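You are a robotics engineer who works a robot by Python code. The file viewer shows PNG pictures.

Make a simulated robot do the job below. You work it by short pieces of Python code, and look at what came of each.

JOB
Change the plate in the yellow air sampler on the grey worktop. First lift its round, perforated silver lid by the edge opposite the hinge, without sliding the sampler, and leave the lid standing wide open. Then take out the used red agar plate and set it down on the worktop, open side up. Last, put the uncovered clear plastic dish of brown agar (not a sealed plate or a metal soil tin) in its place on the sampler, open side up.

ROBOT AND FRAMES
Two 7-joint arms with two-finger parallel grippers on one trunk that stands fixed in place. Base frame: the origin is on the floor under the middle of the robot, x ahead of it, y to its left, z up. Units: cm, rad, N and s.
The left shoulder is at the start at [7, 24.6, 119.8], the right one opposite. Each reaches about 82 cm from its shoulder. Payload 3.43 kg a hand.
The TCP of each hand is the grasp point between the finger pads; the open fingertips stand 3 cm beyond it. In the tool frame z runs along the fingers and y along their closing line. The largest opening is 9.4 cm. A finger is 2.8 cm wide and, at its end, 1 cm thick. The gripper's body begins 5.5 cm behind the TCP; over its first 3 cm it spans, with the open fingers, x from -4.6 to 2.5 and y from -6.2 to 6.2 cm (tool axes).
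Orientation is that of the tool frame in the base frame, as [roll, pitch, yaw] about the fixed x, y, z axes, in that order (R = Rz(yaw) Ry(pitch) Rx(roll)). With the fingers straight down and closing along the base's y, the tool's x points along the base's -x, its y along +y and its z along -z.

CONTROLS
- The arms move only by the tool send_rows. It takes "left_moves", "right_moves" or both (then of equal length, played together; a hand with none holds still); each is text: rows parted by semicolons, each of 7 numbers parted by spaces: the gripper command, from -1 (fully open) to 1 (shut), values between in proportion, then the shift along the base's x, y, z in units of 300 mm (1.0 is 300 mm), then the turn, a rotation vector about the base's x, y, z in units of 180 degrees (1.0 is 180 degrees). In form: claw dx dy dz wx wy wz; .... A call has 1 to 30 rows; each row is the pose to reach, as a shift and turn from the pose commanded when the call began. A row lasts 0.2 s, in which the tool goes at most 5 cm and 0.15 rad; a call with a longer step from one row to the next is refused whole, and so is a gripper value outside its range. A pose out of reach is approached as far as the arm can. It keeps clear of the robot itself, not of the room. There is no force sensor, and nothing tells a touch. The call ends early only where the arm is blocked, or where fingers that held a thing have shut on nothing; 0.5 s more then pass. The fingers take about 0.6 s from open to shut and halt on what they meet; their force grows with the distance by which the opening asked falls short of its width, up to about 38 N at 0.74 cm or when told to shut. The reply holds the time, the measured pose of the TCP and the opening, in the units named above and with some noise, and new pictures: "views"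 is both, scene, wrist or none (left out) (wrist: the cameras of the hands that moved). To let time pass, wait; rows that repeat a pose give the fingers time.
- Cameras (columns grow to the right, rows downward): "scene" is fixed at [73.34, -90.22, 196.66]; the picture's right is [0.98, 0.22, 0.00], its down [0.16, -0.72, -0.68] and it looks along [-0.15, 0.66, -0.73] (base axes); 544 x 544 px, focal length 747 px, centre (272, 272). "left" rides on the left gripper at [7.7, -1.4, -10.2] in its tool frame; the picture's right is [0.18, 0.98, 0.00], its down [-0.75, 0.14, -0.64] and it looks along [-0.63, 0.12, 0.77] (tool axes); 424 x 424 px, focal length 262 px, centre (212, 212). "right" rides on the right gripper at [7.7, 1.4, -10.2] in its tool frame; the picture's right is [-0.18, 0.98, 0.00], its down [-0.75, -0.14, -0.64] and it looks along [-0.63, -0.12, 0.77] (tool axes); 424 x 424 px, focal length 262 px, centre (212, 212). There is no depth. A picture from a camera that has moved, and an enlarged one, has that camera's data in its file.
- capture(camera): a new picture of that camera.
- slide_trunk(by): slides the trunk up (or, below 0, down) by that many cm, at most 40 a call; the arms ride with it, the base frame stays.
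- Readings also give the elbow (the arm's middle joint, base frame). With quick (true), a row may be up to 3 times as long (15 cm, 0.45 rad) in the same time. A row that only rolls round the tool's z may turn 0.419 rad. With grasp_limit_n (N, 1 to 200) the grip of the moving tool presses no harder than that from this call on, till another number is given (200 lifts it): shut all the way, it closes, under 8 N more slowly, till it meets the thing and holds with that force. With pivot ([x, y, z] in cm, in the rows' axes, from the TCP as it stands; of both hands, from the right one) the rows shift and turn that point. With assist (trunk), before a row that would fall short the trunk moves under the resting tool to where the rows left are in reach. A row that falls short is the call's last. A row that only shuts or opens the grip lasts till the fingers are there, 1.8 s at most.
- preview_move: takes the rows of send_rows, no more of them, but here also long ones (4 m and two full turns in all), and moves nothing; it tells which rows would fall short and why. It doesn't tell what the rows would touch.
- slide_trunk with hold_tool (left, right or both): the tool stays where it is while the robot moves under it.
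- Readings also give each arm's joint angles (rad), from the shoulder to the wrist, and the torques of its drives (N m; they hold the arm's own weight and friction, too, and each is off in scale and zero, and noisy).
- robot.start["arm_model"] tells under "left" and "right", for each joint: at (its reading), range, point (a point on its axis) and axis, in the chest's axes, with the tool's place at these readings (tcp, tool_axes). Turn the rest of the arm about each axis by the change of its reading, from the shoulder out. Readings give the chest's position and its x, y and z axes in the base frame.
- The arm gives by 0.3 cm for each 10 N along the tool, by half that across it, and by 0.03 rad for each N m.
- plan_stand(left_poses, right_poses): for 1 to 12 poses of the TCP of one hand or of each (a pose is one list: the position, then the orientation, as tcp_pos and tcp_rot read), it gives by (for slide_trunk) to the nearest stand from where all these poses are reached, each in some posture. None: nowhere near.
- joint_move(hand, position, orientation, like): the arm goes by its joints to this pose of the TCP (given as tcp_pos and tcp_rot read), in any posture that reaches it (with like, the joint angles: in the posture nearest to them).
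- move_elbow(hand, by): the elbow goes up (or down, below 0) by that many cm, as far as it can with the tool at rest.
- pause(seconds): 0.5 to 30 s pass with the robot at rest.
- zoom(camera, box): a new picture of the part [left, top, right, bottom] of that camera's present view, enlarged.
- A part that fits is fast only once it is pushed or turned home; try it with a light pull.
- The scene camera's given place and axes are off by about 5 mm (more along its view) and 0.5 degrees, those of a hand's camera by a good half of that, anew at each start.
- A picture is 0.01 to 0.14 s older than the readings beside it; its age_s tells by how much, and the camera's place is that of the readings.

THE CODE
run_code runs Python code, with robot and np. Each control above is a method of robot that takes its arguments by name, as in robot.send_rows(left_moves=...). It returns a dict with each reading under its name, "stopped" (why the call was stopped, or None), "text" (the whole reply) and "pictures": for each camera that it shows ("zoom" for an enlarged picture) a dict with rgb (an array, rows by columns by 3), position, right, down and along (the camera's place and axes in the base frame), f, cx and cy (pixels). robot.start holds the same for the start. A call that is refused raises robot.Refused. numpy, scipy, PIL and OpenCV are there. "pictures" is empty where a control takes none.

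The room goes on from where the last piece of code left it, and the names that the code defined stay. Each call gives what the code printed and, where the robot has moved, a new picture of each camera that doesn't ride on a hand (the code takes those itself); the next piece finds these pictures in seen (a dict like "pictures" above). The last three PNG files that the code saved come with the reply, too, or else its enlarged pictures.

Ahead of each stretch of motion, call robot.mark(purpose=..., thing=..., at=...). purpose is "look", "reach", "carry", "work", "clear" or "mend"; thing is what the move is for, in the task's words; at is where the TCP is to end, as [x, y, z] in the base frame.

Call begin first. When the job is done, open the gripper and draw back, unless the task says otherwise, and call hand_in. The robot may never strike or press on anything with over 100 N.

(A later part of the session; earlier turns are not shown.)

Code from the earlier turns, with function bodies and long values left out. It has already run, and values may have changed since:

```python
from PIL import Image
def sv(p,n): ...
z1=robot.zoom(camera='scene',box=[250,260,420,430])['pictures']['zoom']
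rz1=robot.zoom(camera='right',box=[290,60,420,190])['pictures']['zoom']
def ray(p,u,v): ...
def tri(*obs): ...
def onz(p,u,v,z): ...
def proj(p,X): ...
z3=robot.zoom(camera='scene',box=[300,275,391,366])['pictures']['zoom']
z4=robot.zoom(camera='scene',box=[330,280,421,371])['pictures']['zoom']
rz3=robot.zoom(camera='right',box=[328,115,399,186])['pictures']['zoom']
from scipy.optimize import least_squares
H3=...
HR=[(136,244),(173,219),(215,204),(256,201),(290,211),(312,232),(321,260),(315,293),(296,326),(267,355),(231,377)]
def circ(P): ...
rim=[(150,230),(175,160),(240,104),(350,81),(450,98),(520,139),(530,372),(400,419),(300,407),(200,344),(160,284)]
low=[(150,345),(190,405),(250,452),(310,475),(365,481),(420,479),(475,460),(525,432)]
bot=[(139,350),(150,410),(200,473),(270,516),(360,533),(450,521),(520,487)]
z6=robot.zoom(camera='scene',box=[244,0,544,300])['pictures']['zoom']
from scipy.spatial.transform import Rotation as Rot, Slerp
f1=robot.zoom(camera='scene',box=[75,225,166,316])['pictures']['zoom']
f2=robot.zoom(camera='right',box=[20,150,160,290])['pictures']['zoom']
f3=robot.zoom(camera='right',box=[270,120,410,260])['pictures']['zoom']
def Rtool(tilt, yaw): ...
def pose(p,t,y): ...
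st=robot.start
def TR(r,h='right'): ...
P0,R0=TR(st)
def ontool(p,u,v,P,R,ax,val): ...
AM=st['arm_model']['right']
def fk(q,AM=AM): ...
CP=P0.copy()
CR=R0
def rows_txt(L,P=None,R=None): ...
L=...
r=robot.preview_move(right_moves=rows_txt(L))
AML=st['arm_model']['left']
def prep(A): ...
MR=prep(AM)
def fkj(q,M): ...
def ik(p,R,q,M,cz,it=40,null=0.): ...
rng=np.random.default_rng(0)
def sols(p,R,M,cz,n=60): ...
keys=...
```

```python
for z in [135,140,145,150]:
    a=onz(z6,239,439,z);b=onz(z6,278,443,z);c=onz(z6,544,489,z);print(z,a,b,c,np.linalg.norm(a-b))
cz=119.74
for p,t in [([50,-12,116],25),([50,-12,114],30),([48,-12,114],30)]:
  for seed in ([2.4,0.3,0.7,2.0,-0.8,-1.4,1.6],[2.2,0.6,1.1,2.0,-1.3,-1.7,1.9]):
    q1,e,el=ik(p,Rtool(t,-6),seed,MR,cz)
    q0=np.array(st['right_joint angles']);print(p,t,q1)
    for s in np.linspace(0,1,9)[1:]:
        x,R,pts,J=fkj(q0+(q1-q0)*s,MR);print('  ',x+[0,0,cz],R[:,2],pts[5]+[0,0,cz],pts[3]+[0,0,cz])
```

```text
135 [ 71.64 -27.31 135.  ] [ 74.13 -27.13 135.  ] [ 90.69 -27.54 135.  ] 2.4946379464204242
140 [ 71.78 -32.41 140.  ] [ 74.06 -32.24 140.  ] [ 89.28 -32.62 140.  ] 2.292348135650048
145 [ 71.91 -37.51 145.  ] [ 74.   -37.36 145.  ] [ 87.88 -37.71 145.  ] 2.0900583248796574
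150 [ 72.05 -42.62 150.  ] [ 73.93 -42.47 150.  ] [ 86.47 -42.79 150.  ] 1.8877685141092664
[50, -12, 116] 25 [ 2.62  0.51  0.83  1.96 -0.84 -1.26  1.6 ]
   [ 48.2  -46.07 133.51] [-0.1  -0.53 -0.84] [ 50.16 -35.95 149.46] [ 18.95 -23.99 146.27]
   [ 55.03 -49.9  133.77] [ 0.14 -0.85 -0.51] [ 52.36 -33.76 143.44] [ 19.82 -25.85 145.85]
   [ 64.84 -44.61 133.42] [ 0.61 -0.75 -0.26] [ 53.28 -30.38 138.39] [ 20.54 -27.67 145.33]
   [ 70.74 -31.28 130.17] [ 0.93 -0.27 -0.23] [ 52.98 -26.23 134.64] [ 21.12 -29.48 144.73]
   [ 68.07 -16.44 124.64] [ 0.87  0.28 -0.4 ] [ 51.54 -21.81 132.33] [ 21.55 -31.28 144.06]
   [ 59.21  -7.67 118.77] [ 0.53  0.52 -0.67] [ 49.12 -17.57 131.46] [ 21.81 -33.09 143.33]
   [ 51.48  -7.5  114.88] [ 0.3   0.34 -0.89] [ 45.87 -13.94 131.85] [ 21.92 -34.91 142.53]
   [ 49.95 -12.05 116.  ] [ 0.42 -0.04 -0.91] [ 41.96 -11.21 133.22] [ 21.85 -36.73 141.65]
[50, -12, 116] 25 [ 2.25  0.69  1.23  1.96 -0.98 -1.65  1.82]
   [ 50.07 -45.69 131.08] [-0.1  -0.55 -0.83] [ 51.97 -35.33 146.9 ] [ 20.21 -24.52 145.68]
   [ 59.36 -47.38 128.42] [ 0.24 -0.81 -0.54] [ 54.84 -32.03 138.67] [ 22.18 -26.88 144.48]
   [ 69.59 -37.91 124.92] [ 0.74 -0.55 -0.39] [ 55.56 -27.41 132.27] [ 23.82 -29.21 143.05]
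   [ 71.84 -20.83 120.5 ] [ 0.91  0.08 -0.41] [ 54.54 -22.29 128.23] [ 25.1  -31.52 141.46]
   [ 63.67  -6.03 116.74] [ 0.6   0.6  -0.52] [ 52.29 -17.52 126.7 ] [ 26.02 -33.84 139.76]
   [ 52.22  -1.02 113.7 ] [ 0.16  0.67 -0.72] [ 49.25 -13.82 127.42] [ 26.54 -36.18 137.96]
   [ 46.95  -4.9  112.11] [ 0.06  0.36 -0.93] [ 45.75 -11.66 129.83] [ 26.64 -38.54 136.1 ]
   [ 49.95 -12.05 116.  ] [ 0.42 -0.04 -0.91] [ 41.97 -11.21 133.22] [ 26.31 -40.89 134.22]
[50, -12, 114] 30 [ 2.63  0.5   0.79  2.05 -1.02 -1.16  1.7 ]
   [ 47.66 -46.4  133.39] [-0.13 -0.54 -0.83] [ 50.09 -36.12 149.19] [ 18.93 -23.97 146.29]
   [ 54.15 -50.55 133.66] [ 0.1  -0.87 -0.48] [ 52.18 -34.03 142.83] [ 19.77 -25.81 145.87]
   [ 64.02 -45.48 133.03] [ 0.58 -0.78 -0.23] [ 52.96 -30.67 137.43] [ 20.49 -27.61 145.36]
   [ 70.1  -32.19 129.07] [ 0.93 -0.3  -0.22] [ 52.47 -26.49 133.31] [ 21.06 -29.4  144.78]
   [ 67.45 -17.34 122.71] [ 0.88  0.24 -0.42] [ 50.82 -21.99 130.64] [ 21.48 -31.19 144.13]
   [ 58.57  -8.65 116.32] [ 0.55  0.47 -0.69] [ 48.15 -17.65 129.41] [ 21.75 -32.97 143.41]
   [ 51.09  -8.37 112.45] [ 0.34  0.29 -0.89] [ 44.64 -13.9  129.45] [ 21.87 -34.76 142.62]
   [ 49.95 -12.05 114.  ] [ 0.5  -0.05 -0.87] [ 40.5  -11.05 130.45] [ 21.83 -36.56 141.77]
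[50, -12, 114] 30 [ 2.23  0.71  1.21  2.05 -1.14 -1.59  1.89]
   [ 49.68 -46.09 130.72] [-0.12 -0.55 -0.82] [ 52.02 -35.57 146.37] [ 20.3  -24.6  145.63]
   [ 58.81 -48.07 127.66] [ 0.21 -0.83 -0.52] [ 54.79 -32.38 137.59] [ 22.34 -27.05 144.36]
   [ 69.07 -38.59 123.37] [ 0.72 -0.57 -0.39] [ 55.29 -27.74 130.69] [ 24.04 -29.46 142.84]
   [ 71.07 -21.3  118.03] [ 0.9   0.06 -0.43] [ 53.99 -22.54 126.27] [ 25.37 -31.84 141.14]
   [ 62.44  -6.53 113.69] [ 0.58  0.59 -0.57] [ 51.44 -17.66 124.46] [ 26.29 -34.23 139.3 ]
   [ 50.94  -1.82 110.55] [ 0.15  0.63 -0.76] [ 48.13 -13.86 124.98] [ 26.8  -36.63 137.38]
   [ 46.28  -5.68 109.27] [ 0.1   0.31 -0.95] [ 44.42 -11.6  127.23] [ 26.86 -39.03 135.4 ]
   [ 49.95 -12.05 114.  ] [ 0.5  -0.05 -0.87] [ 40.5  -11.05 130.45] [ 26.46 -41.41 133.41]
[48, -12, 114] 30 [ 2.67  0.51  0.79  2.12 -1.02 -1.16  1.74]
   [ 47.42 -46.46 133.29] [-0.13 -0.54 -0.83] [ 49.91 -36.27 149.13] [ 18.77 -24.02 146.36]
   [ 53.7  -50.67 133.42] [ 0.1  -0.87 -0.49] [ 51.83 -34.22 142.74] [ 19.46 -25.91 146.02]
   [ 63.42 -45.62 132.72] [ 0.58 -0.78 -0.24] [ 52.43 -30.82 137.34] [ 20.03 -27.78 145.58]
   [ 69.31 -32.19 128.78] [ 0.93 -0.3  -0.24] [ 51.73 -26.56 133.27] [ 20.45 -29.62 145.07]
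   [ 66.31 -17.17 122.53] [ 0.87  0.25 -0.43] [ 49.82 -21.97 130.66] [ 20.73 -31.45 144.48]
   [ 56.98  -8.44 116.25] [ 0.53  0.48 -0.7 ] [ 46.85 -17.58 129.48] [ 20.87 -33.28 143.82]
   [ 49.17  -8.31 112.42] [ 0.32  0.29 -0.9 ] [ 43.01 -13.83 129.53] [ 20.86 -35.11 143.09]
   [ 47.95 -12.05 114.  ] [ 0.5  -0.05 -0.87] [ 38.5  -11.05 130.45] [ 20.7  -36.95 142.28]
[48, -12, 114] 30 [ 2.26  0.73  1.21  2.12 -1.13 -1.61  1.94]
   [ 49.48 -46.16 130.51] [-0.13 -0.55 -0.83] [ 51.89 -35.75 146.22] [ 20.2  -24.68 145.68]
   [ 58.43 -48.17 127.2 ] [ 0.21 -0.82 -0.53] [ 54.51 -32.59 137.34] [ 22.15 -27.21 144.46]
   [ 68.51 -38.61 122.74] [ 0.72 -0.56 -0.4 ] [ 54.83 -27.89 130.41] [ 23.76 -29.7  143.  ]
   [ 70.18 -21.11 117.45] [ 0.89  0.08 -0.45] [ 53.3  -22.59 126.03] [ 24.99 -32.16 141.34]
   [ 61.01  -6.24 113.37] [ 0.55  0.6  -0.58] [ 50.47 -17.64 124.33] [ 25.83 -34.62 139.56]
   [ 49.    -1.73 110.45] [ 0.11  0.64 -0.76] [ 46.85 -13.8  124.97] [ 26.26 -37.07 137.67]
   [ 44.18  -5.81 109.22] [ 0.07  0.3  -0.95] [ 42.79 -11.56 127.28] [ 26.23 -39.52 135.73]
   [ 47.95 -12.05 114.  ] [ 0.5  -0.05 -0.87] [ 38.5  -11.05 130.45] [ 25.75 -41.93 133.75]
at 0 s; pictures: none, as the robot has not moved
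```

```python
def hires(cam,n=4):
    W=544 if cam=='scene' else 424;s=W//n;img=np.zeros((W*n,W*n,3),np.uint8);acc=[]
    for i in range(n):
        for j in range(n):
            p=robot.zoom(camera=cam,box=[j*s,i*s,(j+1)*s,(i+1)*s])['pictures']['zoom'];img[i*W:(i+1)*W,j*W:(j+1)*W]=p['rgb'];acc.append(p)
    o=dict(acc[0]);o['rgb']=img;return o
HS0=hires('scene');HR0=hires('right')
print(HR0['f'],HR0['cx'],HS0['f'],HS0['cx'])
robot.mark(purpose='reach',thing='edge of the silver lid opposite the hinge',at=[60.2,-9.4,99.2])
CP=np.array([48.,-11,114]);CR=Rtool(30,-6)
r=robot.joint_move(hand='right',position=CP.tolist(),orientation=CR.as_euler('xyz').tolist(),like=[2.35,0.66,1.1,2.12,-1.1,-1.5,1.88])
print(r['text']);S1=r
HR1=hires('right');Image.fromarray(HR1['rgb']).resize((848,848),Image.LANCZOS).save('a.png')
```

```text
1045.9 848.0 2989.3 1088.0
time_s: 5.0
left_tcp_pos: [40.43, 12.88, 129.06]
left_tcp_rot: [-3.141, 0.002, -3.141]
left_gripper_width: 9.39
left_joint angles: [2.81, 0.513, 0.913, 1.714, 0.077, -1.979, 1.504]
left_joint torques: [9.44, -1.26, 3.61, -7.38, 0.09, -0.09, 0.0]
left_elbow: [17.41, 36.9, 143.99]
right_tcp_pos: [47.99, -11.07, 114.06]
right_tcp_rot: [3.137, 0.523, 3.036]
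right_gripper_width: 9.38
right_joint angles: [2.442, 0.627, 1.028, 2.1, -1.086, -1.415, 1.876]
right_joint torques: [11.17, -1.82, 9.43, -6.68, -0.5, -0.33, 0.19]
right_elbow: [24.13, -39.86, 137.84]
trunk travel left (down, up): [-77.8, 6.2]
chest position: [-0.07, -0.07, 119.7]
chest axes: [[1.0, 0.0, 0.0], [0.0, 1.0, 0.0001], [0.0, -0.0001, 1.0]]
at 5 s; pictures: scene, a.png
```

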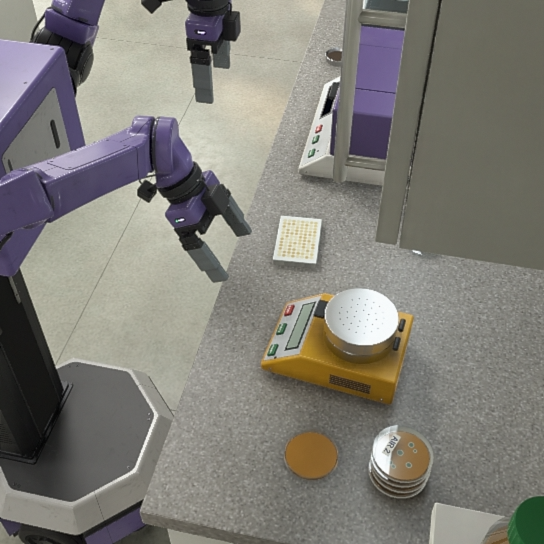

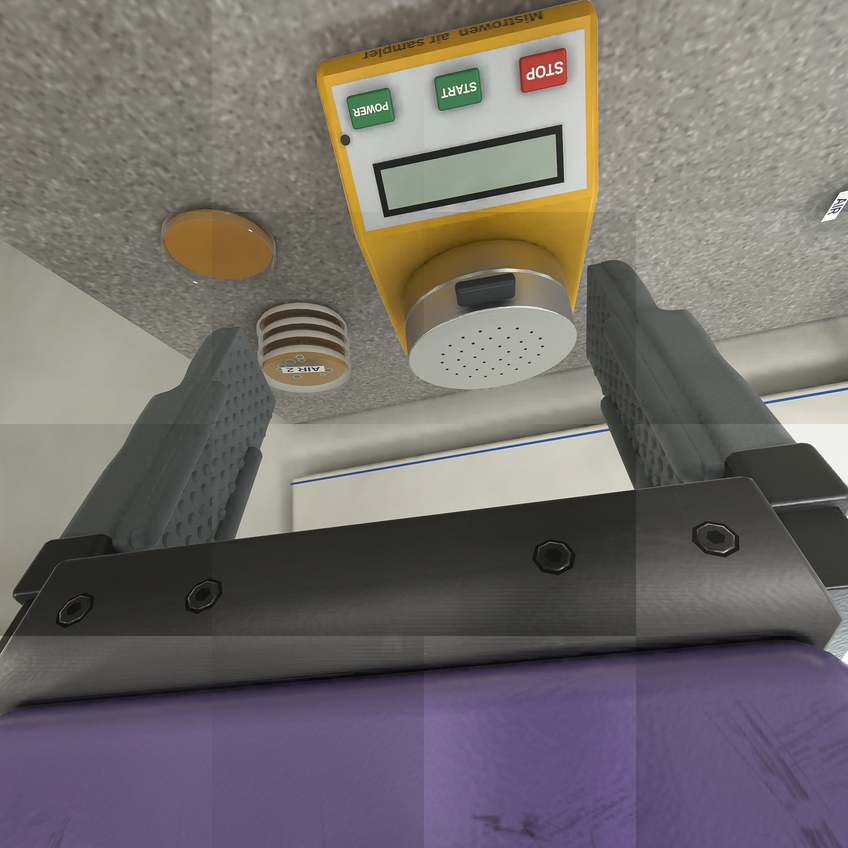

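```python
import cv2
print(robot.capture(camera='right').keys())
def rect(p,z,x0=43,x1=90,y0=-44,y1=10,s=0.08):
    xs=np.arange(x0,x1,s);ys=np.arange(y0,y1,s);X,Y=np.meshgrid(xs,ys)
    uv=proj(p,np.stack([X,Y,np.full_like(X,z)],-1)).astype(np.float32)-0.5
    return cv2.remap(p['rgb'],uv[...,0],uv[...,1],cv2.INTER_LINEAR),xs,ys
def hp(im):
    g=np.log(cv2.cvtColor(im,cv2.COLOR_RGB2GRAY).astype(np.float32)+10)
    return np.clip(cv2.GaussianBlur(g,(0,0),1.2)-cv2.GaussianBlur(g,(0,0),6),-.15,.15)
def match(pa,pb,z=88,w=22,sr=22,thr=0.6):
    A,xs,ys=rect(pa,z);B,_,_=rect(pb,z);a=hp(A);b=hp(B);out=[]
    for i in range(w+sr,len(ys)-w-sr,24):
        for j in range(w+sr,len(xs)-w-sr,24):
            t=a[i-w:i+w+1,j-w:j+w+1];c=A[i-w:i+w+1,j-w:j+w+1].astype(int)
            if t.std()<0.005 or (c.max(2)-c.min(2)).max()>45 or c.min()<20:continue
            m=cv2.matchTemplate(b[i-w-sr:i+w+sr+1,j-w-sr:j+w+sr+1],t,cv2.TM_CCOEFF_NORMED);_,mx,_,(u,v)=cv2.minMaxLoc(m)
            if mx<thr or min(u,v)<1 or max(u,v)>2*sr-1:continue
            du=u-sr+.5*(m[v,u-1]-m[v,u+1])/(m[v,u-1]-2*mx+m[v,u+1]);dv=v-sr+.5*(m[v-1,u]-m[v+1,u])/(m[v-1,u]-2*mx+m[v+1,u])
            out.append(np.r_[proj(pa,[xs[j],ys[i],z]),proj(pb,[xs[j]+du*.08,ys[i]+dv*.08,z])])
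    return np.array(out)
M0=match(HS0,HR0);M1=match(HS0,HR1);print(len(M0),len(M1))
def corr(p,d):
    B=np.stack([p['right'],p['down'],p['along']],1);U,_,Vt=np.linalg.svd(B);B=U@Vt;B2=B@Rot.from_rotvec(d[3:6]).as_matrix()
    o=dict(p);o['position']=p['position']+B@d[:3];o['right'],o['down'],o['along']=B2.T;return o
def onzs(p,uv,z):
    uv=np.array(uv,float);d=p['along']+np.outer((uv[:,0]-p['cx'])/p['f'],p['right'])+np.outer((uv[:,1]-p['cy'])/p['f'],p['down'])
    return p['position']+d*((z-p['position'][2])/d[:,2])[:,None]
VIEWS=[(HR0,M0),(HR1,M1)]
def res(x):
    ds,dh,z=x[:6],x[6:12],x[12];o=[ds[:3]/0.4,ds[3:]/0.006,dh[:3]/0.22,dh[3:]/0.004]
    for k,(p,M) in enumerate(VIEWS):
        e=x[13+6*k:19+6*k];o+=[e[:3]/0.04,e[3:]/0.001]
    for k,(p,M) in enumerate(VIEWS):
        e=x[13+6*k:19+6*k];o.append((onzs(corr(HS0,ds),M[:,:2],z)-onzs(corr(p,dh+e),M[:,2:],z))[:,:2].ravel()/0.04)
    return np.concatenate(o)
def solve():
    global DS,DH,ZT,EV
    x0=np.zeros(13+6*len(VIEWS));x0[12]=88
    s=least_squares(res,x0,loss='soft_l1',f_scale=2.,x_scale='jac');sd=np.sqrt(np.diag(np.linalg.inv(s.jac.T@s.jac)))
    DS,DH,ZT=s.x[:6],s.x[6:12],s.x[12];EV=s.x[13:].reshape(-1,6)
    print(np.round(s.x[:13],4).tolist(),'\n',np.round(sd[:13],4).tolist(),np.median(abs(s.fun)))
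solve()
t1=robot.zoom(camera='right',box=[192,105,298,211])['pictures']['zoom'];sv(t1,'t1.png')
t2=robot.zoom(camera='right',box=[74,88,145,159])['pictures']['zoom'];sv(t2,'t2.png')
```

```text
dict_keys(['stopped', 'text', 'taken', 'pictures'])
194 96
[-0.2282, 0.2118, 1.7452, 0.0019, 0.0016, 0.001, -0.0086, -0.0448, 0.1454, -0.0018, -0.0, 0.0018, 89.2054] 
 [0.1901, 0.1956, 0.2899, 0.0007, 0.0015, 0.0016, 0.2012, 0.1482, 0.1775, 0.0009, 0.0018, 0.0014, 0.1783] 0.08883768722771634
at 5 s; pictures: t1.png, t2.png
```

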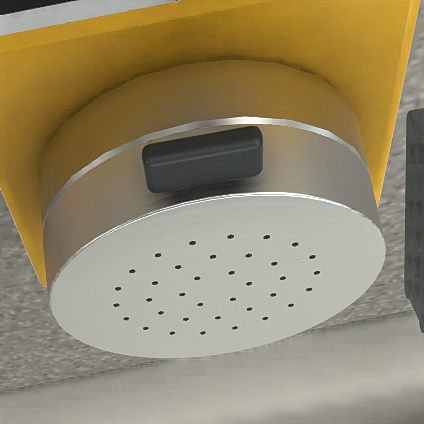

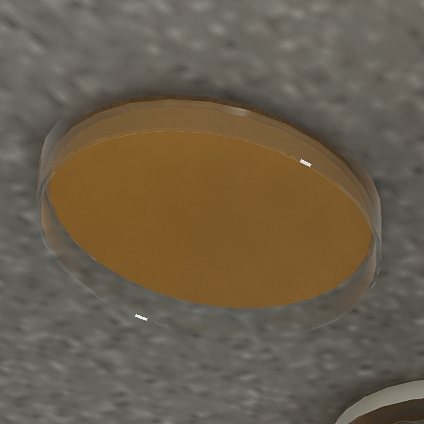

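```python
def cen(p,u,v,r=6):
    g=cv2.cvtColor(p['rgb'],cv2.COLOR_RGB2GRAY).astype(float)
    for _ in range(2):
        i,j=int(round(v)),int(round(u));w=g[i-r:i+r+1,j-r:j+r+1];m=np.clip((np.percentile(w,75)+w.min())/2-w,0,None)
        yy,xx=np.mgrid[i-r:i+r+1,j-r:j+r+1];u,v=(m*xx).sum()/m.sum(),(m*yy).sum()/m.sum()
    return u+.5,v+.5
HT=[(192,243),(230,236),(267,237),(295,244),(312,256),(317,272),(309,289),(290,305),(264,319),(234,328),(203,333),(172,333),(146,328),(126,318),(116,304),(118,288),(132,271),(158,255)]
def ring(p,H,d):
    H=np.array([cen(p,*h) for h in H]);X=onzs(corr(p,d),H,102);c,r,s=circ(X);a=np.degrees(np.arctan2(X[:,1]-c[1],X[:,0]-c[0]));print(c,r,np.round(a%20,1))
    return H,a
Ha,aa=ring(z3,H3,DS);Hb,ab=ring(rz3,HR,DH);Hc,ac=ring(t1,HT,DH)
PTS=[]  # list of observations (view index or -1, pic, u, v)
for h,a in zip(Ha,aa):
    o=[(-1,z3,*h)]
    for k,p,H,A in [(0,rz3,Hb,ab),(1,t1,Hc,ac)]:
        d=abs((A-a+180)%360-180)
        if d.min()<5:o.append((k,p,*H[d.argmin()]))
    PTS.append(o)
PTS.append([(-1,z1,*cen(z1,81,312)),(0,rz1,*cen(rz1,119,93)),(1,HR1,*cen(HR1,690,280,13))])
def corr(p,d):
    B=np.stack([p['right'],p['down'],p['along']],1);U,_,Vt=np.linalg.svd(B);B=U@Vt;B2=B@Rot.from_rotvec(d[3:6]).as_matrix()
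    o=dict(p);o['position']=p['position']+B@d[:3];o['right'],o['down'],o['along']=B2.T
    if len(d)>6:o['f']=p['f']*(1+d[6])
    return o
FP=1e-5
def res(x):
    ds,dh,z=x[:7],x[7:14],x[14];o=[ds/[.4,.4,1.5,.006,.006,.006,FP],dh/[.22,.22,.4,.004,.004,.004,FP]];E=x[15:].reshape(-1,6)
    o+=[(E/[.05,.05,.05,.001,.001,.001]).ravel()]
    D=[dh+np.r_[e,0] for e in E]+[ds];cache={}
    def C(k,p):
        if id(p) not in cache:cache[id(p)]=corr(p,D[k])
        return cache[id(p)]
    for k,(p,M) in enumerate(VIEWS):
        if len(M):o.append((onzs(C(-1,HS0),M[:,:2],z)-onzs(C(k,p),M[:,2:],z))[:,:2].ravel()/0.02)
    for ob in PTS:
        X,_=tri(*[(C(k,p),u,v) for k,p,u,v in ob])
        for k,p,u,v in ob:o.append((proj(C(k,p),X)-[u,v])/0.4)
    return np.concatenate(o)
def solve():
    global DS,DH,ZT,EV
    x0=np.zeros(15+6*len(VIEWS));x0[14]=88.5
    s=least_squares(res,x0,x_scale='jac');s=least_squares(res,s.x,loss='soft_l1',f_scale=2.,x_scale='jac');sd=np.sqrt(np.diag(np.linalg.inv(s.jac.T@s.jac)))
    DS,DH,ZT=s.x[:7],s.x[7:14],s.x[14];EV=s.x[15:].reshape(-1,6)
    print(np.round(s.x[:15],4).tolist(),'\n',np.round(sd[:15],4).tolist(),np.median(abs(s.fun)),s.cost,'\n',np.round(EV,4).tolist())
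def CV(k,p): return corr(p,DS) if k<0 else corr(p,DH+np.r_[EV[k],0])
for FP in [0.01,1e-5]:
    solve();X=np.array([tri(*[(CV(k,p),u,v) for k,p,u,v in ob])[0] for ob in PTS[:18]]);print(X.mean(0),X[:,2].std(),circ(X))
```

```text
[ 70.38 -11.01] 3.581696359936723 [3.9 4.  4.  4.  4.  3.9 3.9 3.9 3.9 4.  4.  4.  4.  4.  4.  4.  3.9 3.9]
[ 70.34 -10.87] 3.57759491256523 [4.  4.  3.9 3.9 3.9 3.9 3.9 3.9 4.  3.9 3.9]
[ 70.08 -10.94] 3.556193627414793 [3.9 3.8 3.9 4.1 4.1 4.2 4.1 4.  4.  3.9 4.  4.  4.1 3.9 4.2 4.  4.  4. ]
[-0.0018, 0.2913, 2.6221, 0.0012, 0.0026, 0.0019, -0.0005, 0.0862, 0.0196, 0.6587, -0.0021, -0.0008, 0.0026, 0.0006, 89.3081] 
 [0.1974, 0.2141, 0.4929, 0.0005, 0.0015, 0.0015, 0.0022, 0.2075, 0.1426, 0.2514, 0.0008, 0.0018, 0.0014, 0.0007, 0.1773] 0.13518905519589453 660.9350877500749 
 [[0.0613, -0.0198, -0.0124, -0.0008, -0.0008, -0.0006], [-0.0546, 0.0209, 0.0207, 0.0007, 0.0008, 0.0008]]
[ 70.63 -11.02 101.88] 0.0019613865352311297 (array([ 70.63, -11.02]), np.float64(3.557616692927542), np.float64(0.0016173081512744158))
[-0.0416, 0.2783, 2.5215, 0.0012, 0.0029, 0.0019, -0.0, 0.0872, 0.0241, 0.6607, -0.0022, -0.0009, 0.0027, 0.0, 89.3115] 
 [0.1918, 0.2112, 0.3807, 0.0003, 0.0014, 0.0015, 0.0, 0.2073, 0.1401, 0.248, 0.0008, 0.0018, 0.0014, 0.0, 0.1758] 0.1382395488016641 661.2976922690164 
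 [[0.063, -0.0185, -0.0126, -0.0008, -0.001, -0.0006], [-0.056, 0.0198, 0.0209, 0.0006, 0.0009, 0.0008]]
[ 70.63 -11.02 101.89] 0.0019735603974128948 (array([ 70.63, -11.02]), np.float64(3.558676810949878), np.float64(0.0016772281136113315))
at 5 s; pictures: none, as the robot has not moved
```

```python
P1,R1=TR(S1)
for pic,uv,y in [(f2,(304,41),-4.7),(f2,(356,150),-4.7),(f3,(72,40),4.7),(f3,(70,176),4.7)]:
    print(ontool(corr(pic,DH),*uv,P0,R0,2,3.0))
print(R1.inv().apply(HR1['position']-P1),np.round(R1.inv().apply(HR1['along']),4).tolist(),np.round(R1.inv().apply(HR1['right']),4).tolist())
for k,(p,M) in enumerate(VIEWS):
    e=np.linalg.norm(onzs(CV(-1,HS0),M[:,:2],ZT)-onzs(CV(k,p),M[:,2:],ZT),axis=1);print(np.percentile(e,[50,80,90,100]));VIEWS[k]=(p,M[e<0.04])
crops=[cv2.resize(HR1['rgb'][v-60:v+60,u-60:u+60],(360,360),interpolation=cv2.INTER_CUBIC) for u,v in [(150,1218),(408,1192),(1108,1114),(1432,1076)]]
Image.fromarray(np.clip(np.hstack(crops).astype(int)*2,0,255).astype(np.uint8)).save('a.png')
for uv in [(150,1218),(408,1192),(1108,1114),(1432,1076)]: print(ontool(corr(HR1,DH),*uv,P1,R1,0,2.5))
g1=robot.zoom(camera='scene',box=[168,196,259,287])['pictures']['zoom']
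def draw(p,segs,name,sc=2,col=(255,0,0)):
    im=cv2.resize(p['rgb'],None,fx=sc,fy=sc,interpolation=cv2.INTER_CUBIC)
    for s in segs:
        uv=proj(p,s)*sc-.5;cv2.polylines(im,[np.round(uv*16).astype(np.int32)],False,col,1,cv2.LINE_AA,4)
    Image.fromarray(im).save(name)
def fing(P,R,w):
    o=[]
    for s in (1,-1):
        for y in (w/2,w/2+1): o.append(P+R.apply([[1.4,s*y,1],[1.4,s*y,3],[-1.4,s*y,3],[-1.4,s*y,1]]))
    return o
draw(corr(g1,DS),fing(P1,R1,9.38),'b.png')
draw(corr(HR1,DH),fing(P1,R1,9.38),'c.png',sc=0.6)
```

```text
[ 0.98 -4.92  3.  ]
[-1.57 -4.91  3.  ]
[0.96 4.49 3.  ]
[-1.8   4.48  3.  ]
[  7.66   1.39 -10.21] [-0.6308, -0.119, 0.7667] [-0.1839, 0.9829, 0.0012]
[0.01 0.01 0.02 1.76]
[0.01 0.01 0.02 1.48]
[ 2.5  -3.63 -6.46]
[ 2.5  -2.02 -6.47]
[ 2.5   1.87 -6.47]
[ 2.5   3.47 -6.46]
at 5 s; pictures: a.png, b.png, c.png
```

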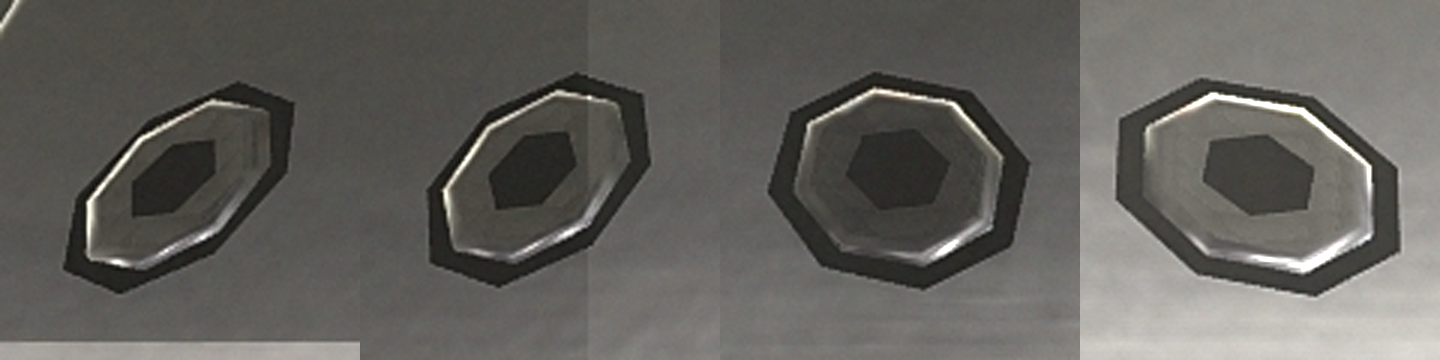

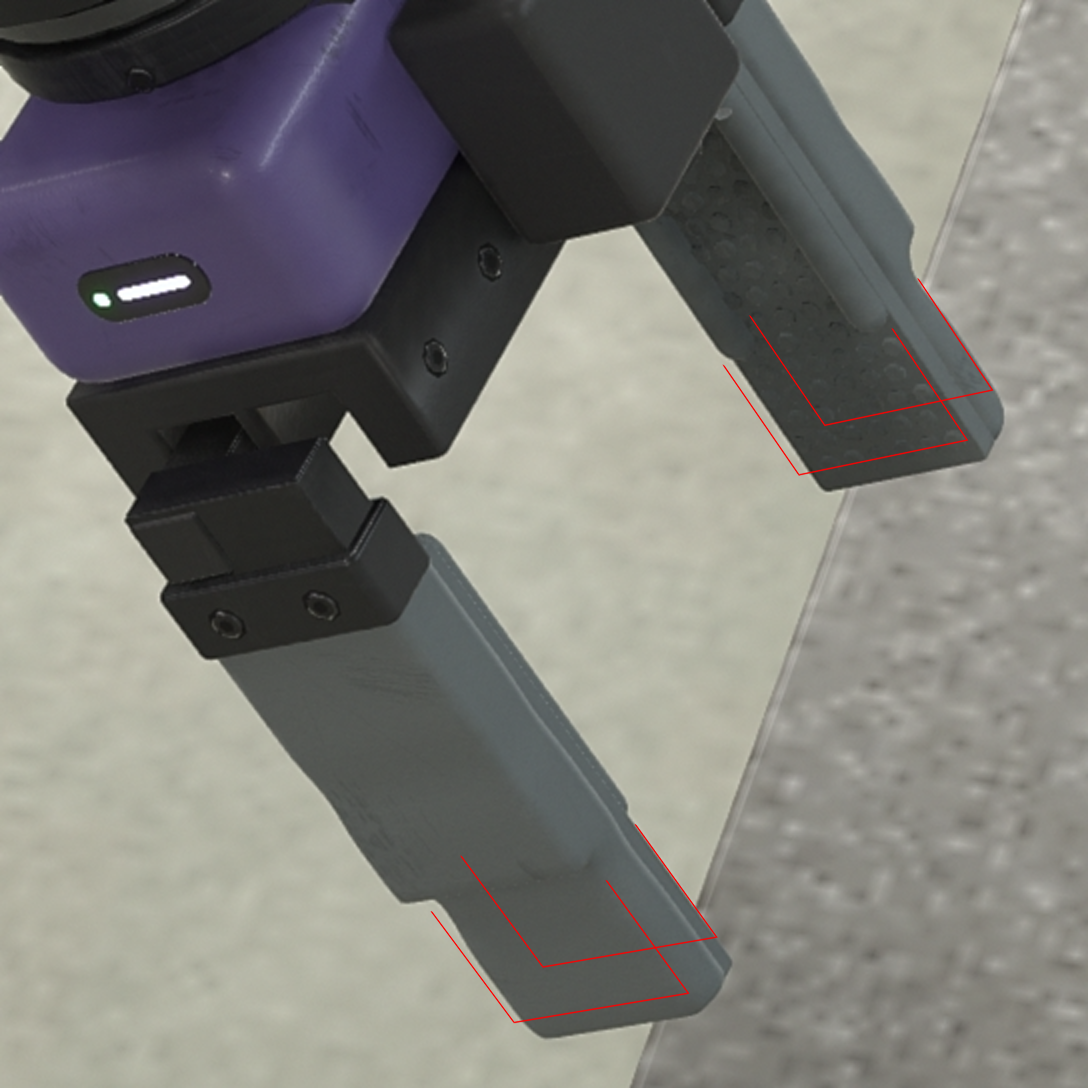

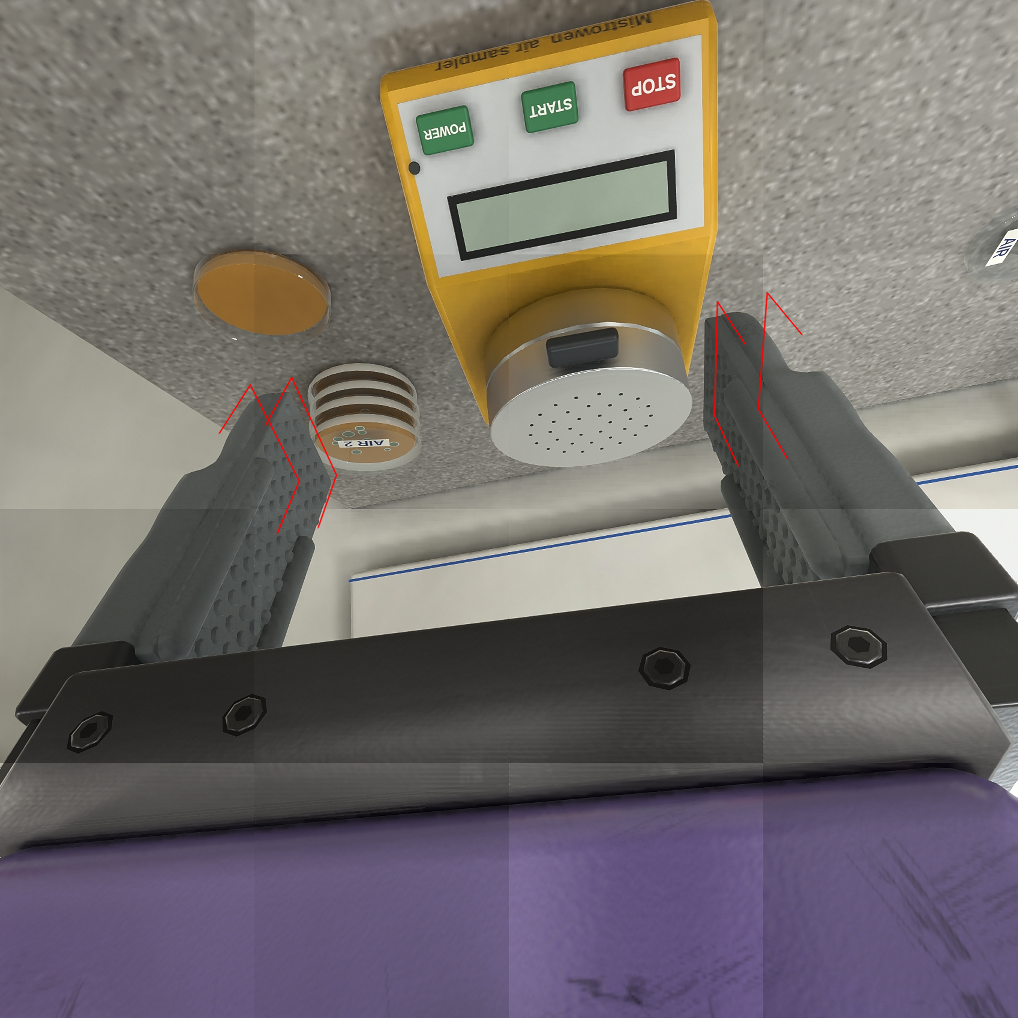

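```python
NP=np.array([7.66,1.39,-10.22]);_a=np.array([-0.631,-0.1184,0.7666]);_r=np.array([-0.1843,0.9829,0]);NB=Rot.from_matrix(np.stack([_r,np.cross(_a,_r),_a],1))
def toolpose(p,S):
    Rc=Rot.from_matrix(np.stack([p['right'],p['down'],p['along']],1))*NB.inv();P,R=TR(S)
    Rm=Rot.concatenate([Rc,R]).mean();return (P+p['position']-Rc.apply(NP))/2,Rm
def hcam(p,P,R,dh):
    o=dict(p);B=(R*NB).as_matrix();o['position']=P+R.apply(NP);o['right'],o['down'],o['along']=B.T;return corr(o,dh)
POSES=[toolpose(HR0,st),toolpose(HR1,S1)]
TIP=[(-1,g1,1,(1,1),(413,246.5)),(-1,g1,1,(-1,1),(494.5,229)),(-1,g1,1,(-1,-1),(366.5,482.5)),(-1,f1,0,(-1,-1),(405,483)),(0,f2,0,(1,-1),(304,41)),(0,f2,0,(-1,-1),(356.5,151)),(0,f3,0,(1,1),(72,40)),(0,f3,0,(-1,1),(70,176))]
SCR=[(148,1217.5),(405.7,1189),(1107.3,1110.7),(1431.5,1074.3)]
def res(x):
    ds,dh,z,hw,tz=x[:6],x[6:12],x[12],x[13],x[14];o=[ds/[.4,.4,2,.006,.006,.006],dh/[.25,.25,.5,.004,.004,.004],[(hw-1.35)/.08,(tz-3)/.06]];E=x[15:].reshape(-1,6)
    o+=[(E/[.035,.035,.035,.001,.001,.001]).ravel()]
    PS=[(P+e[:3],Rot.from_rotvec(e[3:])*R) for (P,R),e in zip(POSES,E)];cache={}
    def C(k,p):
        if id(p) not in cache:cache[id(p)]=corr(p,ds) if k<0 else hcam(p,*PS[k],dh)
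        return cache[id(p)]
    for k,(p,M) in enumerate(VIEWS):
        if len(M):o.append((onzs(C(-1,HS0),M[:,:2],z)-onzs(C(k,p),M[:,2:],z))[:,:2].ravel()/0.02)
    for ob in PTS:
        X,_=tri(*[(C(k,p),u,v) for k,p,u,v in ob])
        for k,p,u,v in ob:o.append((proj(C(k,p),X)-[u,v])/0.4)
    s=np.array([ontool(C(1,HR1),*uv,*PS[1],0,2.5) for uv in SCR]);o.append(np.array([s[0,1]+s[3,1],s[1,1]+s[2,1],s[0,2]-s[3,2]])/0.03)
    for k,p,j,(sx,sy),uv in TIP:
        c=C(k,p);X=PS[j][0]+PS[j][1].apply([sx*hw,sy*4.72,tz]);o.append((proj(c,X)-uv)/c['f']*((X-c['position'])@c['along'])/0.05)
    return np.concatenate(o)
def solve():
    global DS,DH,ZT,PS
    x0=np.zeros(15+6*len(VIEWS));x0[12:15]=89,1.35,3
    s=least_squares(res,x0,x_scale='jac');s=least_squares(res,s.x,loss='soft_l1',f_scale=2.,x_scale='jac');sd=np.sqrt(np.diag(np.linalg.inv(s.jac.T@s.jac)))
    DS,DH,ZT=s.x[:6],s.x[6:12],s.x[12];E=s.x[15:].reshape(-1,6);PS=[(P+e[:3],Rot.from_rotvec(e[3:])*R) for (P,R),e in zip(POSES,E)]
    print(np.round(s.x[:15],4).tolist(),'\n',np.round(sd[:15],4).tolist(),s.cost,'\n',np.round(E,4).tolist(),'\n',s.fun[-3-2*len(TIP):])
def CV(k,p): return corr(p,DS) if k<0 else hcam(p,*PS[k],DH)
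solve();X=np.array([tri(*[(CV(k,p),u,v) for k,p,u,v in ob])[0] for ob in PTS[:18]]);print(X.mean(0),X[:,2].std(),circ(X))
LC=X.mean(0);YAW=np.mean(np.degrees(np.arctan2(X[:,1]-LC[1],X[:,0]-LC[0]))%20)-20;print(YAW)
RS=Rot.from_euler('z',YAW,degrees=True)
def loc(X): return RS.inv().apply(np.array(X)-[LC[0],LC[1],0])
def wor(x): return RS.apply(x)+[LC[0],LC[1],0]
c3=CV(-1,z3);print('rim',circ(onzs(c3,rim,LC[2])))
for z in [98.8,99,99.2]:print('low',z,circ(onzs(c3,low,z)))
for z in [96.6,96.9,97.2]:print('bot',z,circ(onzs(c3,bot,z)))
for z in [99,99.3,99.6]:print('hinge',z,loc(onzs(CV(-1,z4),[(438,243),(423,298),(408,352),(391,410)],z)).round(2).tolist())
print(loc(tri((c3,86,234),(CV(0,rz3),200,76),(CV(1,t1),148,163))[0]),loc(tri((c3,120,149),(CV(0,rz3),320,66),(CV(1,t1),260,143))[0]))
```

```text
[-0.167, -0.0461, 2.17, 0.0009, 0.0015, 0.0003, 0.2063, -0.1528, 0.1868, -0.0023, 0.0013, 0.0016, 89.1915, 1.3412, 2.9907] 
 [0.109, 0.0613, 0.1543, 0.0003, 0.001, 0.0011, 0.0167, 0.0437, 0.0546, 0.0008, 0.0013, 0.0011, 0.0772, 0.0219, 0.0549] 50.049680537712575 
 [[0.0083, 0.0046, -0.021, -0.0011, -0.0009, -0.0003], [-0.0069, -0.005, 0.0212, 0.0009, 0.0007, 0.0003]] 
 [ 0.34  0.33  0.06 -0.12  0.09 -0.66  0.74  0.48 -1.12  0.5  -1.62  1.2
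 -0.34  1.34  0.9  -0.49  0.   -0.44 -1.74]
[ 70.35 -10.66 101.84] 0.0019390321379571486 (array([ 70.35, -10.66]), np.float64(3.57801041343316), np.float64(0.0017356522874249706))
-16.0008863190202
rim (array([ 70.33, -10.71]), np.float64(5.882647623333399), np.float64(0.033656133884146996))
low 98.8 (array([ 70.29, -10.48]), np.float64(5.91608736675571), np.float64(0.0345646928173759))
low 99 (array([ 70.3 , -10.64]), np.float64(5.903800321671317), np.float64(0.03449290585539308))
low 99.2 (array([ 70.3 , -10.81]), np.float64(5.891513276589189), np.float64(0.03442111889339753))
bot 96.6 (array([ 70.38, -10.46]), np.float64(6.045115442194289), np.float64(0.038808155155463576))
bot 96.9 (array([ 70.39, -10.7 ]), np.float64(6.026703543240224), np.float64(0.038689955290113036))
bot 97.2 (array([ 70.4 , -10.94]), np.float64(6.00829164428613), np.float64(0.038571755424762974))
hinge 99 [[5.74, 4.57, 99.0], [6.1, 2.56, 99.0], [6.44, 0.63, 99.0], [6.78, -1.42, 99.0]]
hinge 99.3 [[5.79, 4.32, 99.3], [6.16, 2.32, 99.3], [6.5, 0.39, 99.3], [6.83, -1.64, 99.3]]
hinge 99.6 [[5.85, 4.07, 99.6], [6.21, 2.08, 99.6], [6.55, 0.16, 99.6], [6.89, -1.87, 99.6]]
[ -7.04  -2.97 101.13] [ -7.64   0.33 101.13]
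at 5 s; pictures: none, as the robot has not moved
```

```python
YAW=-6.0;RS=Rot.from_euler('z',YAW,degrees=True)
for z in [99,99.3,99.6]:print('hinge',z,loc(onzs(CV(-1,z4),[(438,243),(423,298),(408,352),(391,410)],z)).round(2).tolist())
print(loc(tri((c3,86,234),(CV(0,rz3),200,76),(CV(1,t1),148,163))[0]),loc(tri((c3,120,149),(CV(0,rz3),320,66),(CV(1,t1),260,143))[0]))
print(loc(onzs(CV(-1,z1),[(523,177),(469,392),(165,308),(241,108)],96.8)))
def box(x0,x1,y0,y1,z0,z1):
    a=[[x0,y0],[x1,y0],[x1,y1],[x0,y1],[x0,y0]]
    return [np.array([p+[z] for p in a]) for z in (z0,z1)]+[np.array([p+[z0],p+[z1]]) for p in a[:4]]
def cir(r,z,c=(0,0)):
    t=np.linspace(0,2*np.pi,73);return np.c_[c[0]+r*np.cos(t),c[1]+r*np.sin(t),np.full(73,z)]
LID=box(-7.8,-5.7,-1.8,1.8,100.4,101.25)+[cir(5.88,101.82),cir(5.88,99.05)]
for n,k,p in [('a',1,t1),('b',-1,z3),('c',0,rz3)]: draw(CV(k,p),[wor(s) for s in LID+[cir(6.03,96.85)]],n+'.png')
L=[(0,[56,-9,102],Rtool(65,-6)),(0,[60,-9.5,99.5],Rtool(70,-6)),(0,[65,-10,109],Rtool(68,-6)),(0,[79,-11.4,113],Rtool(65,-6)),(-1,[68,-10.3,108],Rtool(25,-6)),(-1,[69.5,-10.5,101.5],Rtool(22,-6)),(-1,[68,-10.5,106],Rtool(22,-6)),(-1,[53,-28,101],Rtool(22,-6)),(-1,[53,-28,92.3],Rtool(22,-6)),(-1,[58,-29,97],Rtool(22,-6)),(-1,[65.3,-30.3,92.3],Rtool(22,-6)),(-1,[65.3,-28,105],Rtool(22,-6)),(-1,[69.5,-10.5,101.5],Rtool(22,-6))]
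print(robot.preview_move(right_moves=rows_txt(L))['text'])
```

```text
hinge 99 [[6.44, 3.5, 99.0], [6.45, 1.46, 99.0], [6.45, -0.5, 99.0], [6.43, -2.57, 99.0]]
hinge 99.3 [[6.46, 3.25, 99.3], [6.46, 1.21, 99.3], [6.47, -0.74, 99.3], [6.44, -2.81, 99.3]]
hinge 99.6 [[6.47, 2.99, 99.6], [6.48, 0.97, 99.6], [6.48, -0.98, 99.6], [6.46, -3.04, 99.6]]
[ -7.45  -1.7  101.13] [ -7.47   1.65 101.13]
[[ 7.75  7.06 96.8 ]
 [ 7.92 -7.35 96.8 ]
 [-7.78 -7.25 96.8 ]
 [-7.79  6.96 96.8 ]]
every row is in reach
at 5 s; pictures: scene, a.png, b.png, c.png
```

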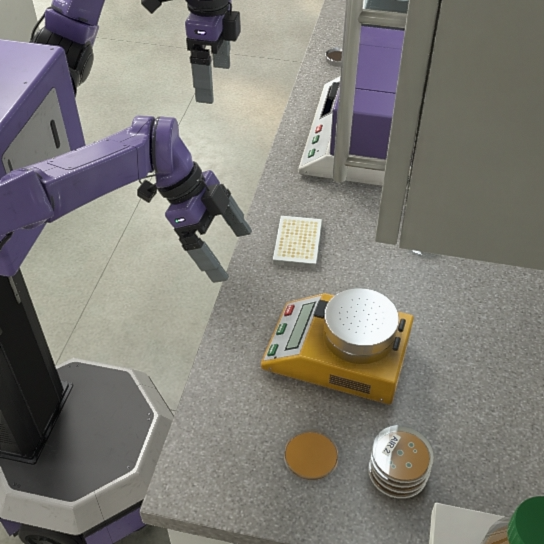

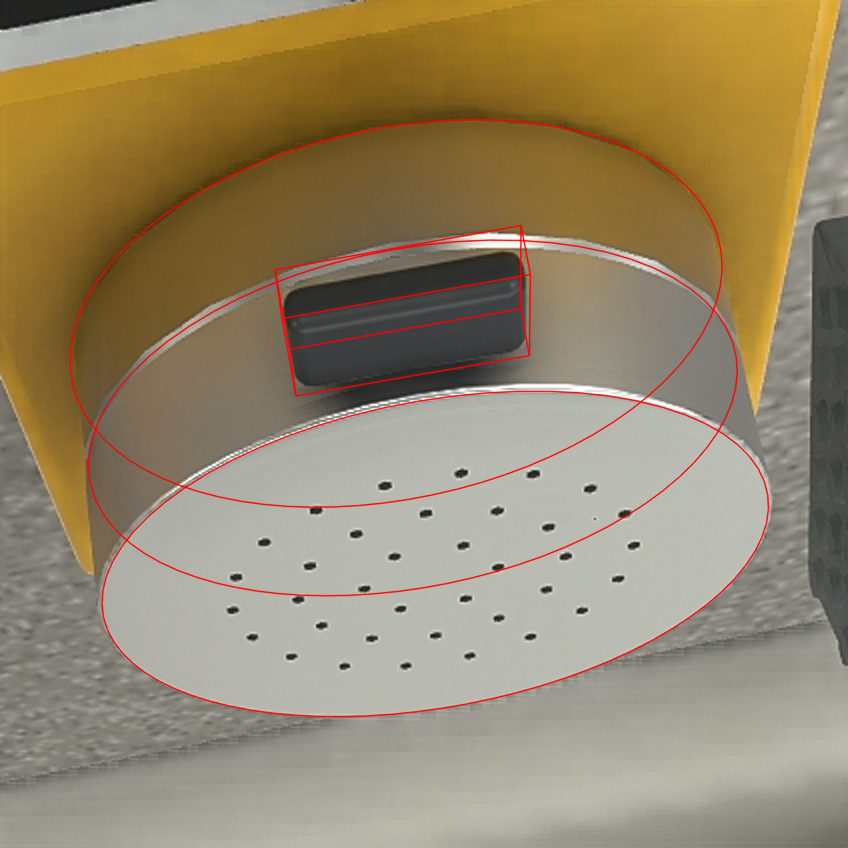

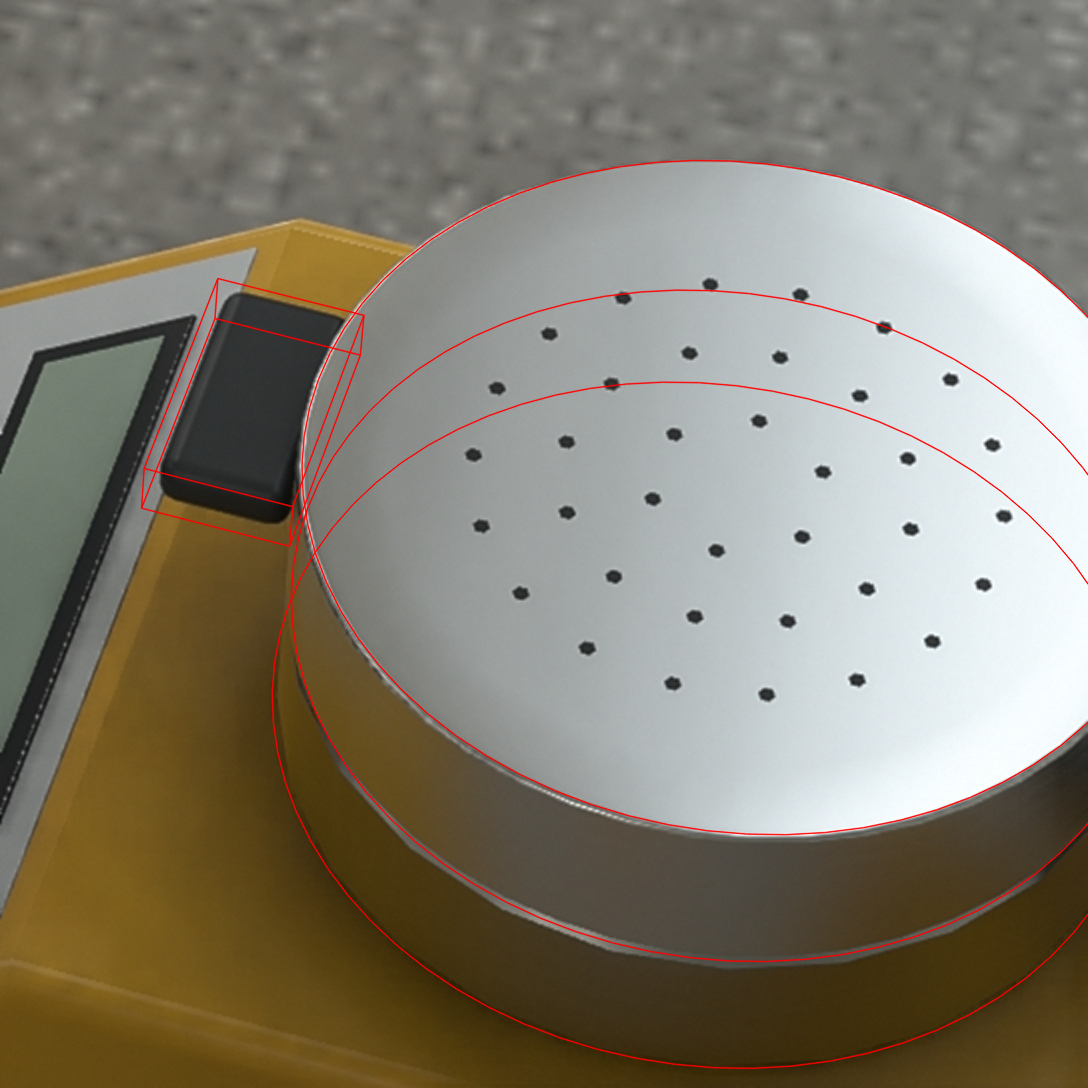

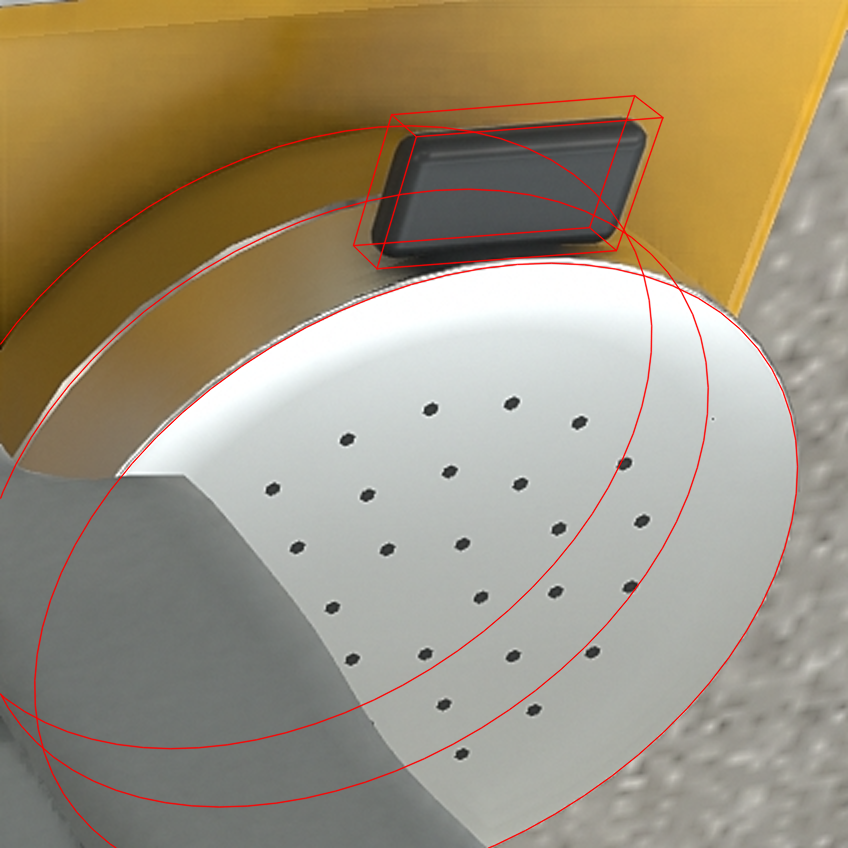

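```python
from math import comb
CG=-1
def bez(ctrl,n,ease=True):
    C=np.array(ctrl,float);m=len(C)-1;t=np.linspace(0,1,400)
    B=sum(np.outer(comb(m,i)*t**i*(1-t)**(m-i),C[i]) for i in range(m+1))
    s=np.r_[0,np.cumsum(np.linalg.norm(np.diff(B[:,:3],axis=0),axis=1))];u=np.arange(1,n+1)/n
    if ease is True:u=u*u*(3-2*u)
    elif ease: u=ease(u)
    return np.stack([np.interp(u*s[-1],s,B[:,j]) for j in range(C.shape[1])],1)
def go(L,**kw):
    global CP,CR,CG
    r=robot.send_rows(right_moves=rows_txt(L),**kw);CG,CP,CR=L[-1][0],np.array(L[-1][1]),L[-1][2]
    P,R=TR(r);print('stopped:',r['stopped'],'t',r['time_s'],'pos',P,'err',P-CP,np.round((R*CR.inv()).as_rotvec(),4).tolist(),'w',r['right_gripper_width'],'\n q',r['right_joint angles'],'tq',r['right_joint torques'],r['chest position'])
    return r
def tcp_for(pt,R,off): return np.array(pt)-R.apply(off)
UC=[-1.35,0,3.0]
u0=loc(CP+CR.apply(UC));print(u0)
slowend=lambda u:1-(1-u)**3*(1+3*u)
W=bez([[*u0,30],[-16,0,103,60],[-13,0,99.9,72],[-10.5,0,99.95,72],[-6.75,0,99.95,72]],15,slowend)
L=[]
for i,w in enumerate(W):
    R=Rtool(w[3],YAW);L.append((min(1,-1+2*(i+1)/7),tcp_for(wor(w[:3]),R,UC),R))
print(W);pv=robot.preview_move(right_moves=rows_txt(L))['text'];print(pv)
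if 'every row' in pv:
    robot.mark(purpose='reach',thing='edge of the silver lid opposite the hinge',at=L[-1][1].tolist())
    S2=go(L)
    HR2=hires('right');P2,R2=toolpose(HR2,S2);print(loc(P2+R2.apply(UC)))
    LID=box(-7.6,-5.8,-1.78,1.78,100.55,101.2)+[cir(5.88,101.82),cir(5.88,99.05)]
    draw(hcam(HR2,P2,R2,DH),[wor(s) for s in LID]+fing(P2,R2,0),'a.png',sc=0.6)
    g2=robot.zoom(camera='scene',box=[270,265,361,356])['pictures']['zoom'];draw(corr(g2,DS),[wor(s) for s in LID]+fing(P2,R2,0),'b.png')
```

```text
[-19.52  -2.67 112.08]
[[-19.35  -2.55 111.65  31.41]
 [-18.9   -2.23 110.53  35.14]
 [-18.2   -1.79 108.93  40.49]
 [-17.3   -1.31 107.05  46.82]
 [-16.21  -0.85 105.1   53.53]
 [-14.92  -0.47 103.24  59.98]
 [-13.44  -0.2  101.69  65.51]
 [-11.81  -0.06 100.64  69.33]
 [-10.23  -0.01 100.15  71.2 ]
 [ -8.92  -0.    99.99  71.83]
 [ -7.93  -0.    99.96  71.97]
 [ -7.28  -0.    99.95  72.  ]
 [ -6.92  -0.    99.95  72.  ]
 [ -6.77  -0.    99.95  72.  ]
 [ -6.75   0.    99.95  72.  ]]
every row is in reach
stopped: None t 8.1 pos [60.31 -9.57 99.58] err [-0.07  0.04 -0.01] [0.0044, 0.0012, 0.0021] w 0.01 
 q [2.007, 0.229, 0.675, 1.883, -2.313, -1.473, 2.796] tq [14.15, 0.8, 8.09, -4.11, -0.65, -1.0, 0.13] [0.04, 0.03, 119.72]
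[-6.78  0.   99.89]
at 8 s; pictures: scene, a.png, b.png
```

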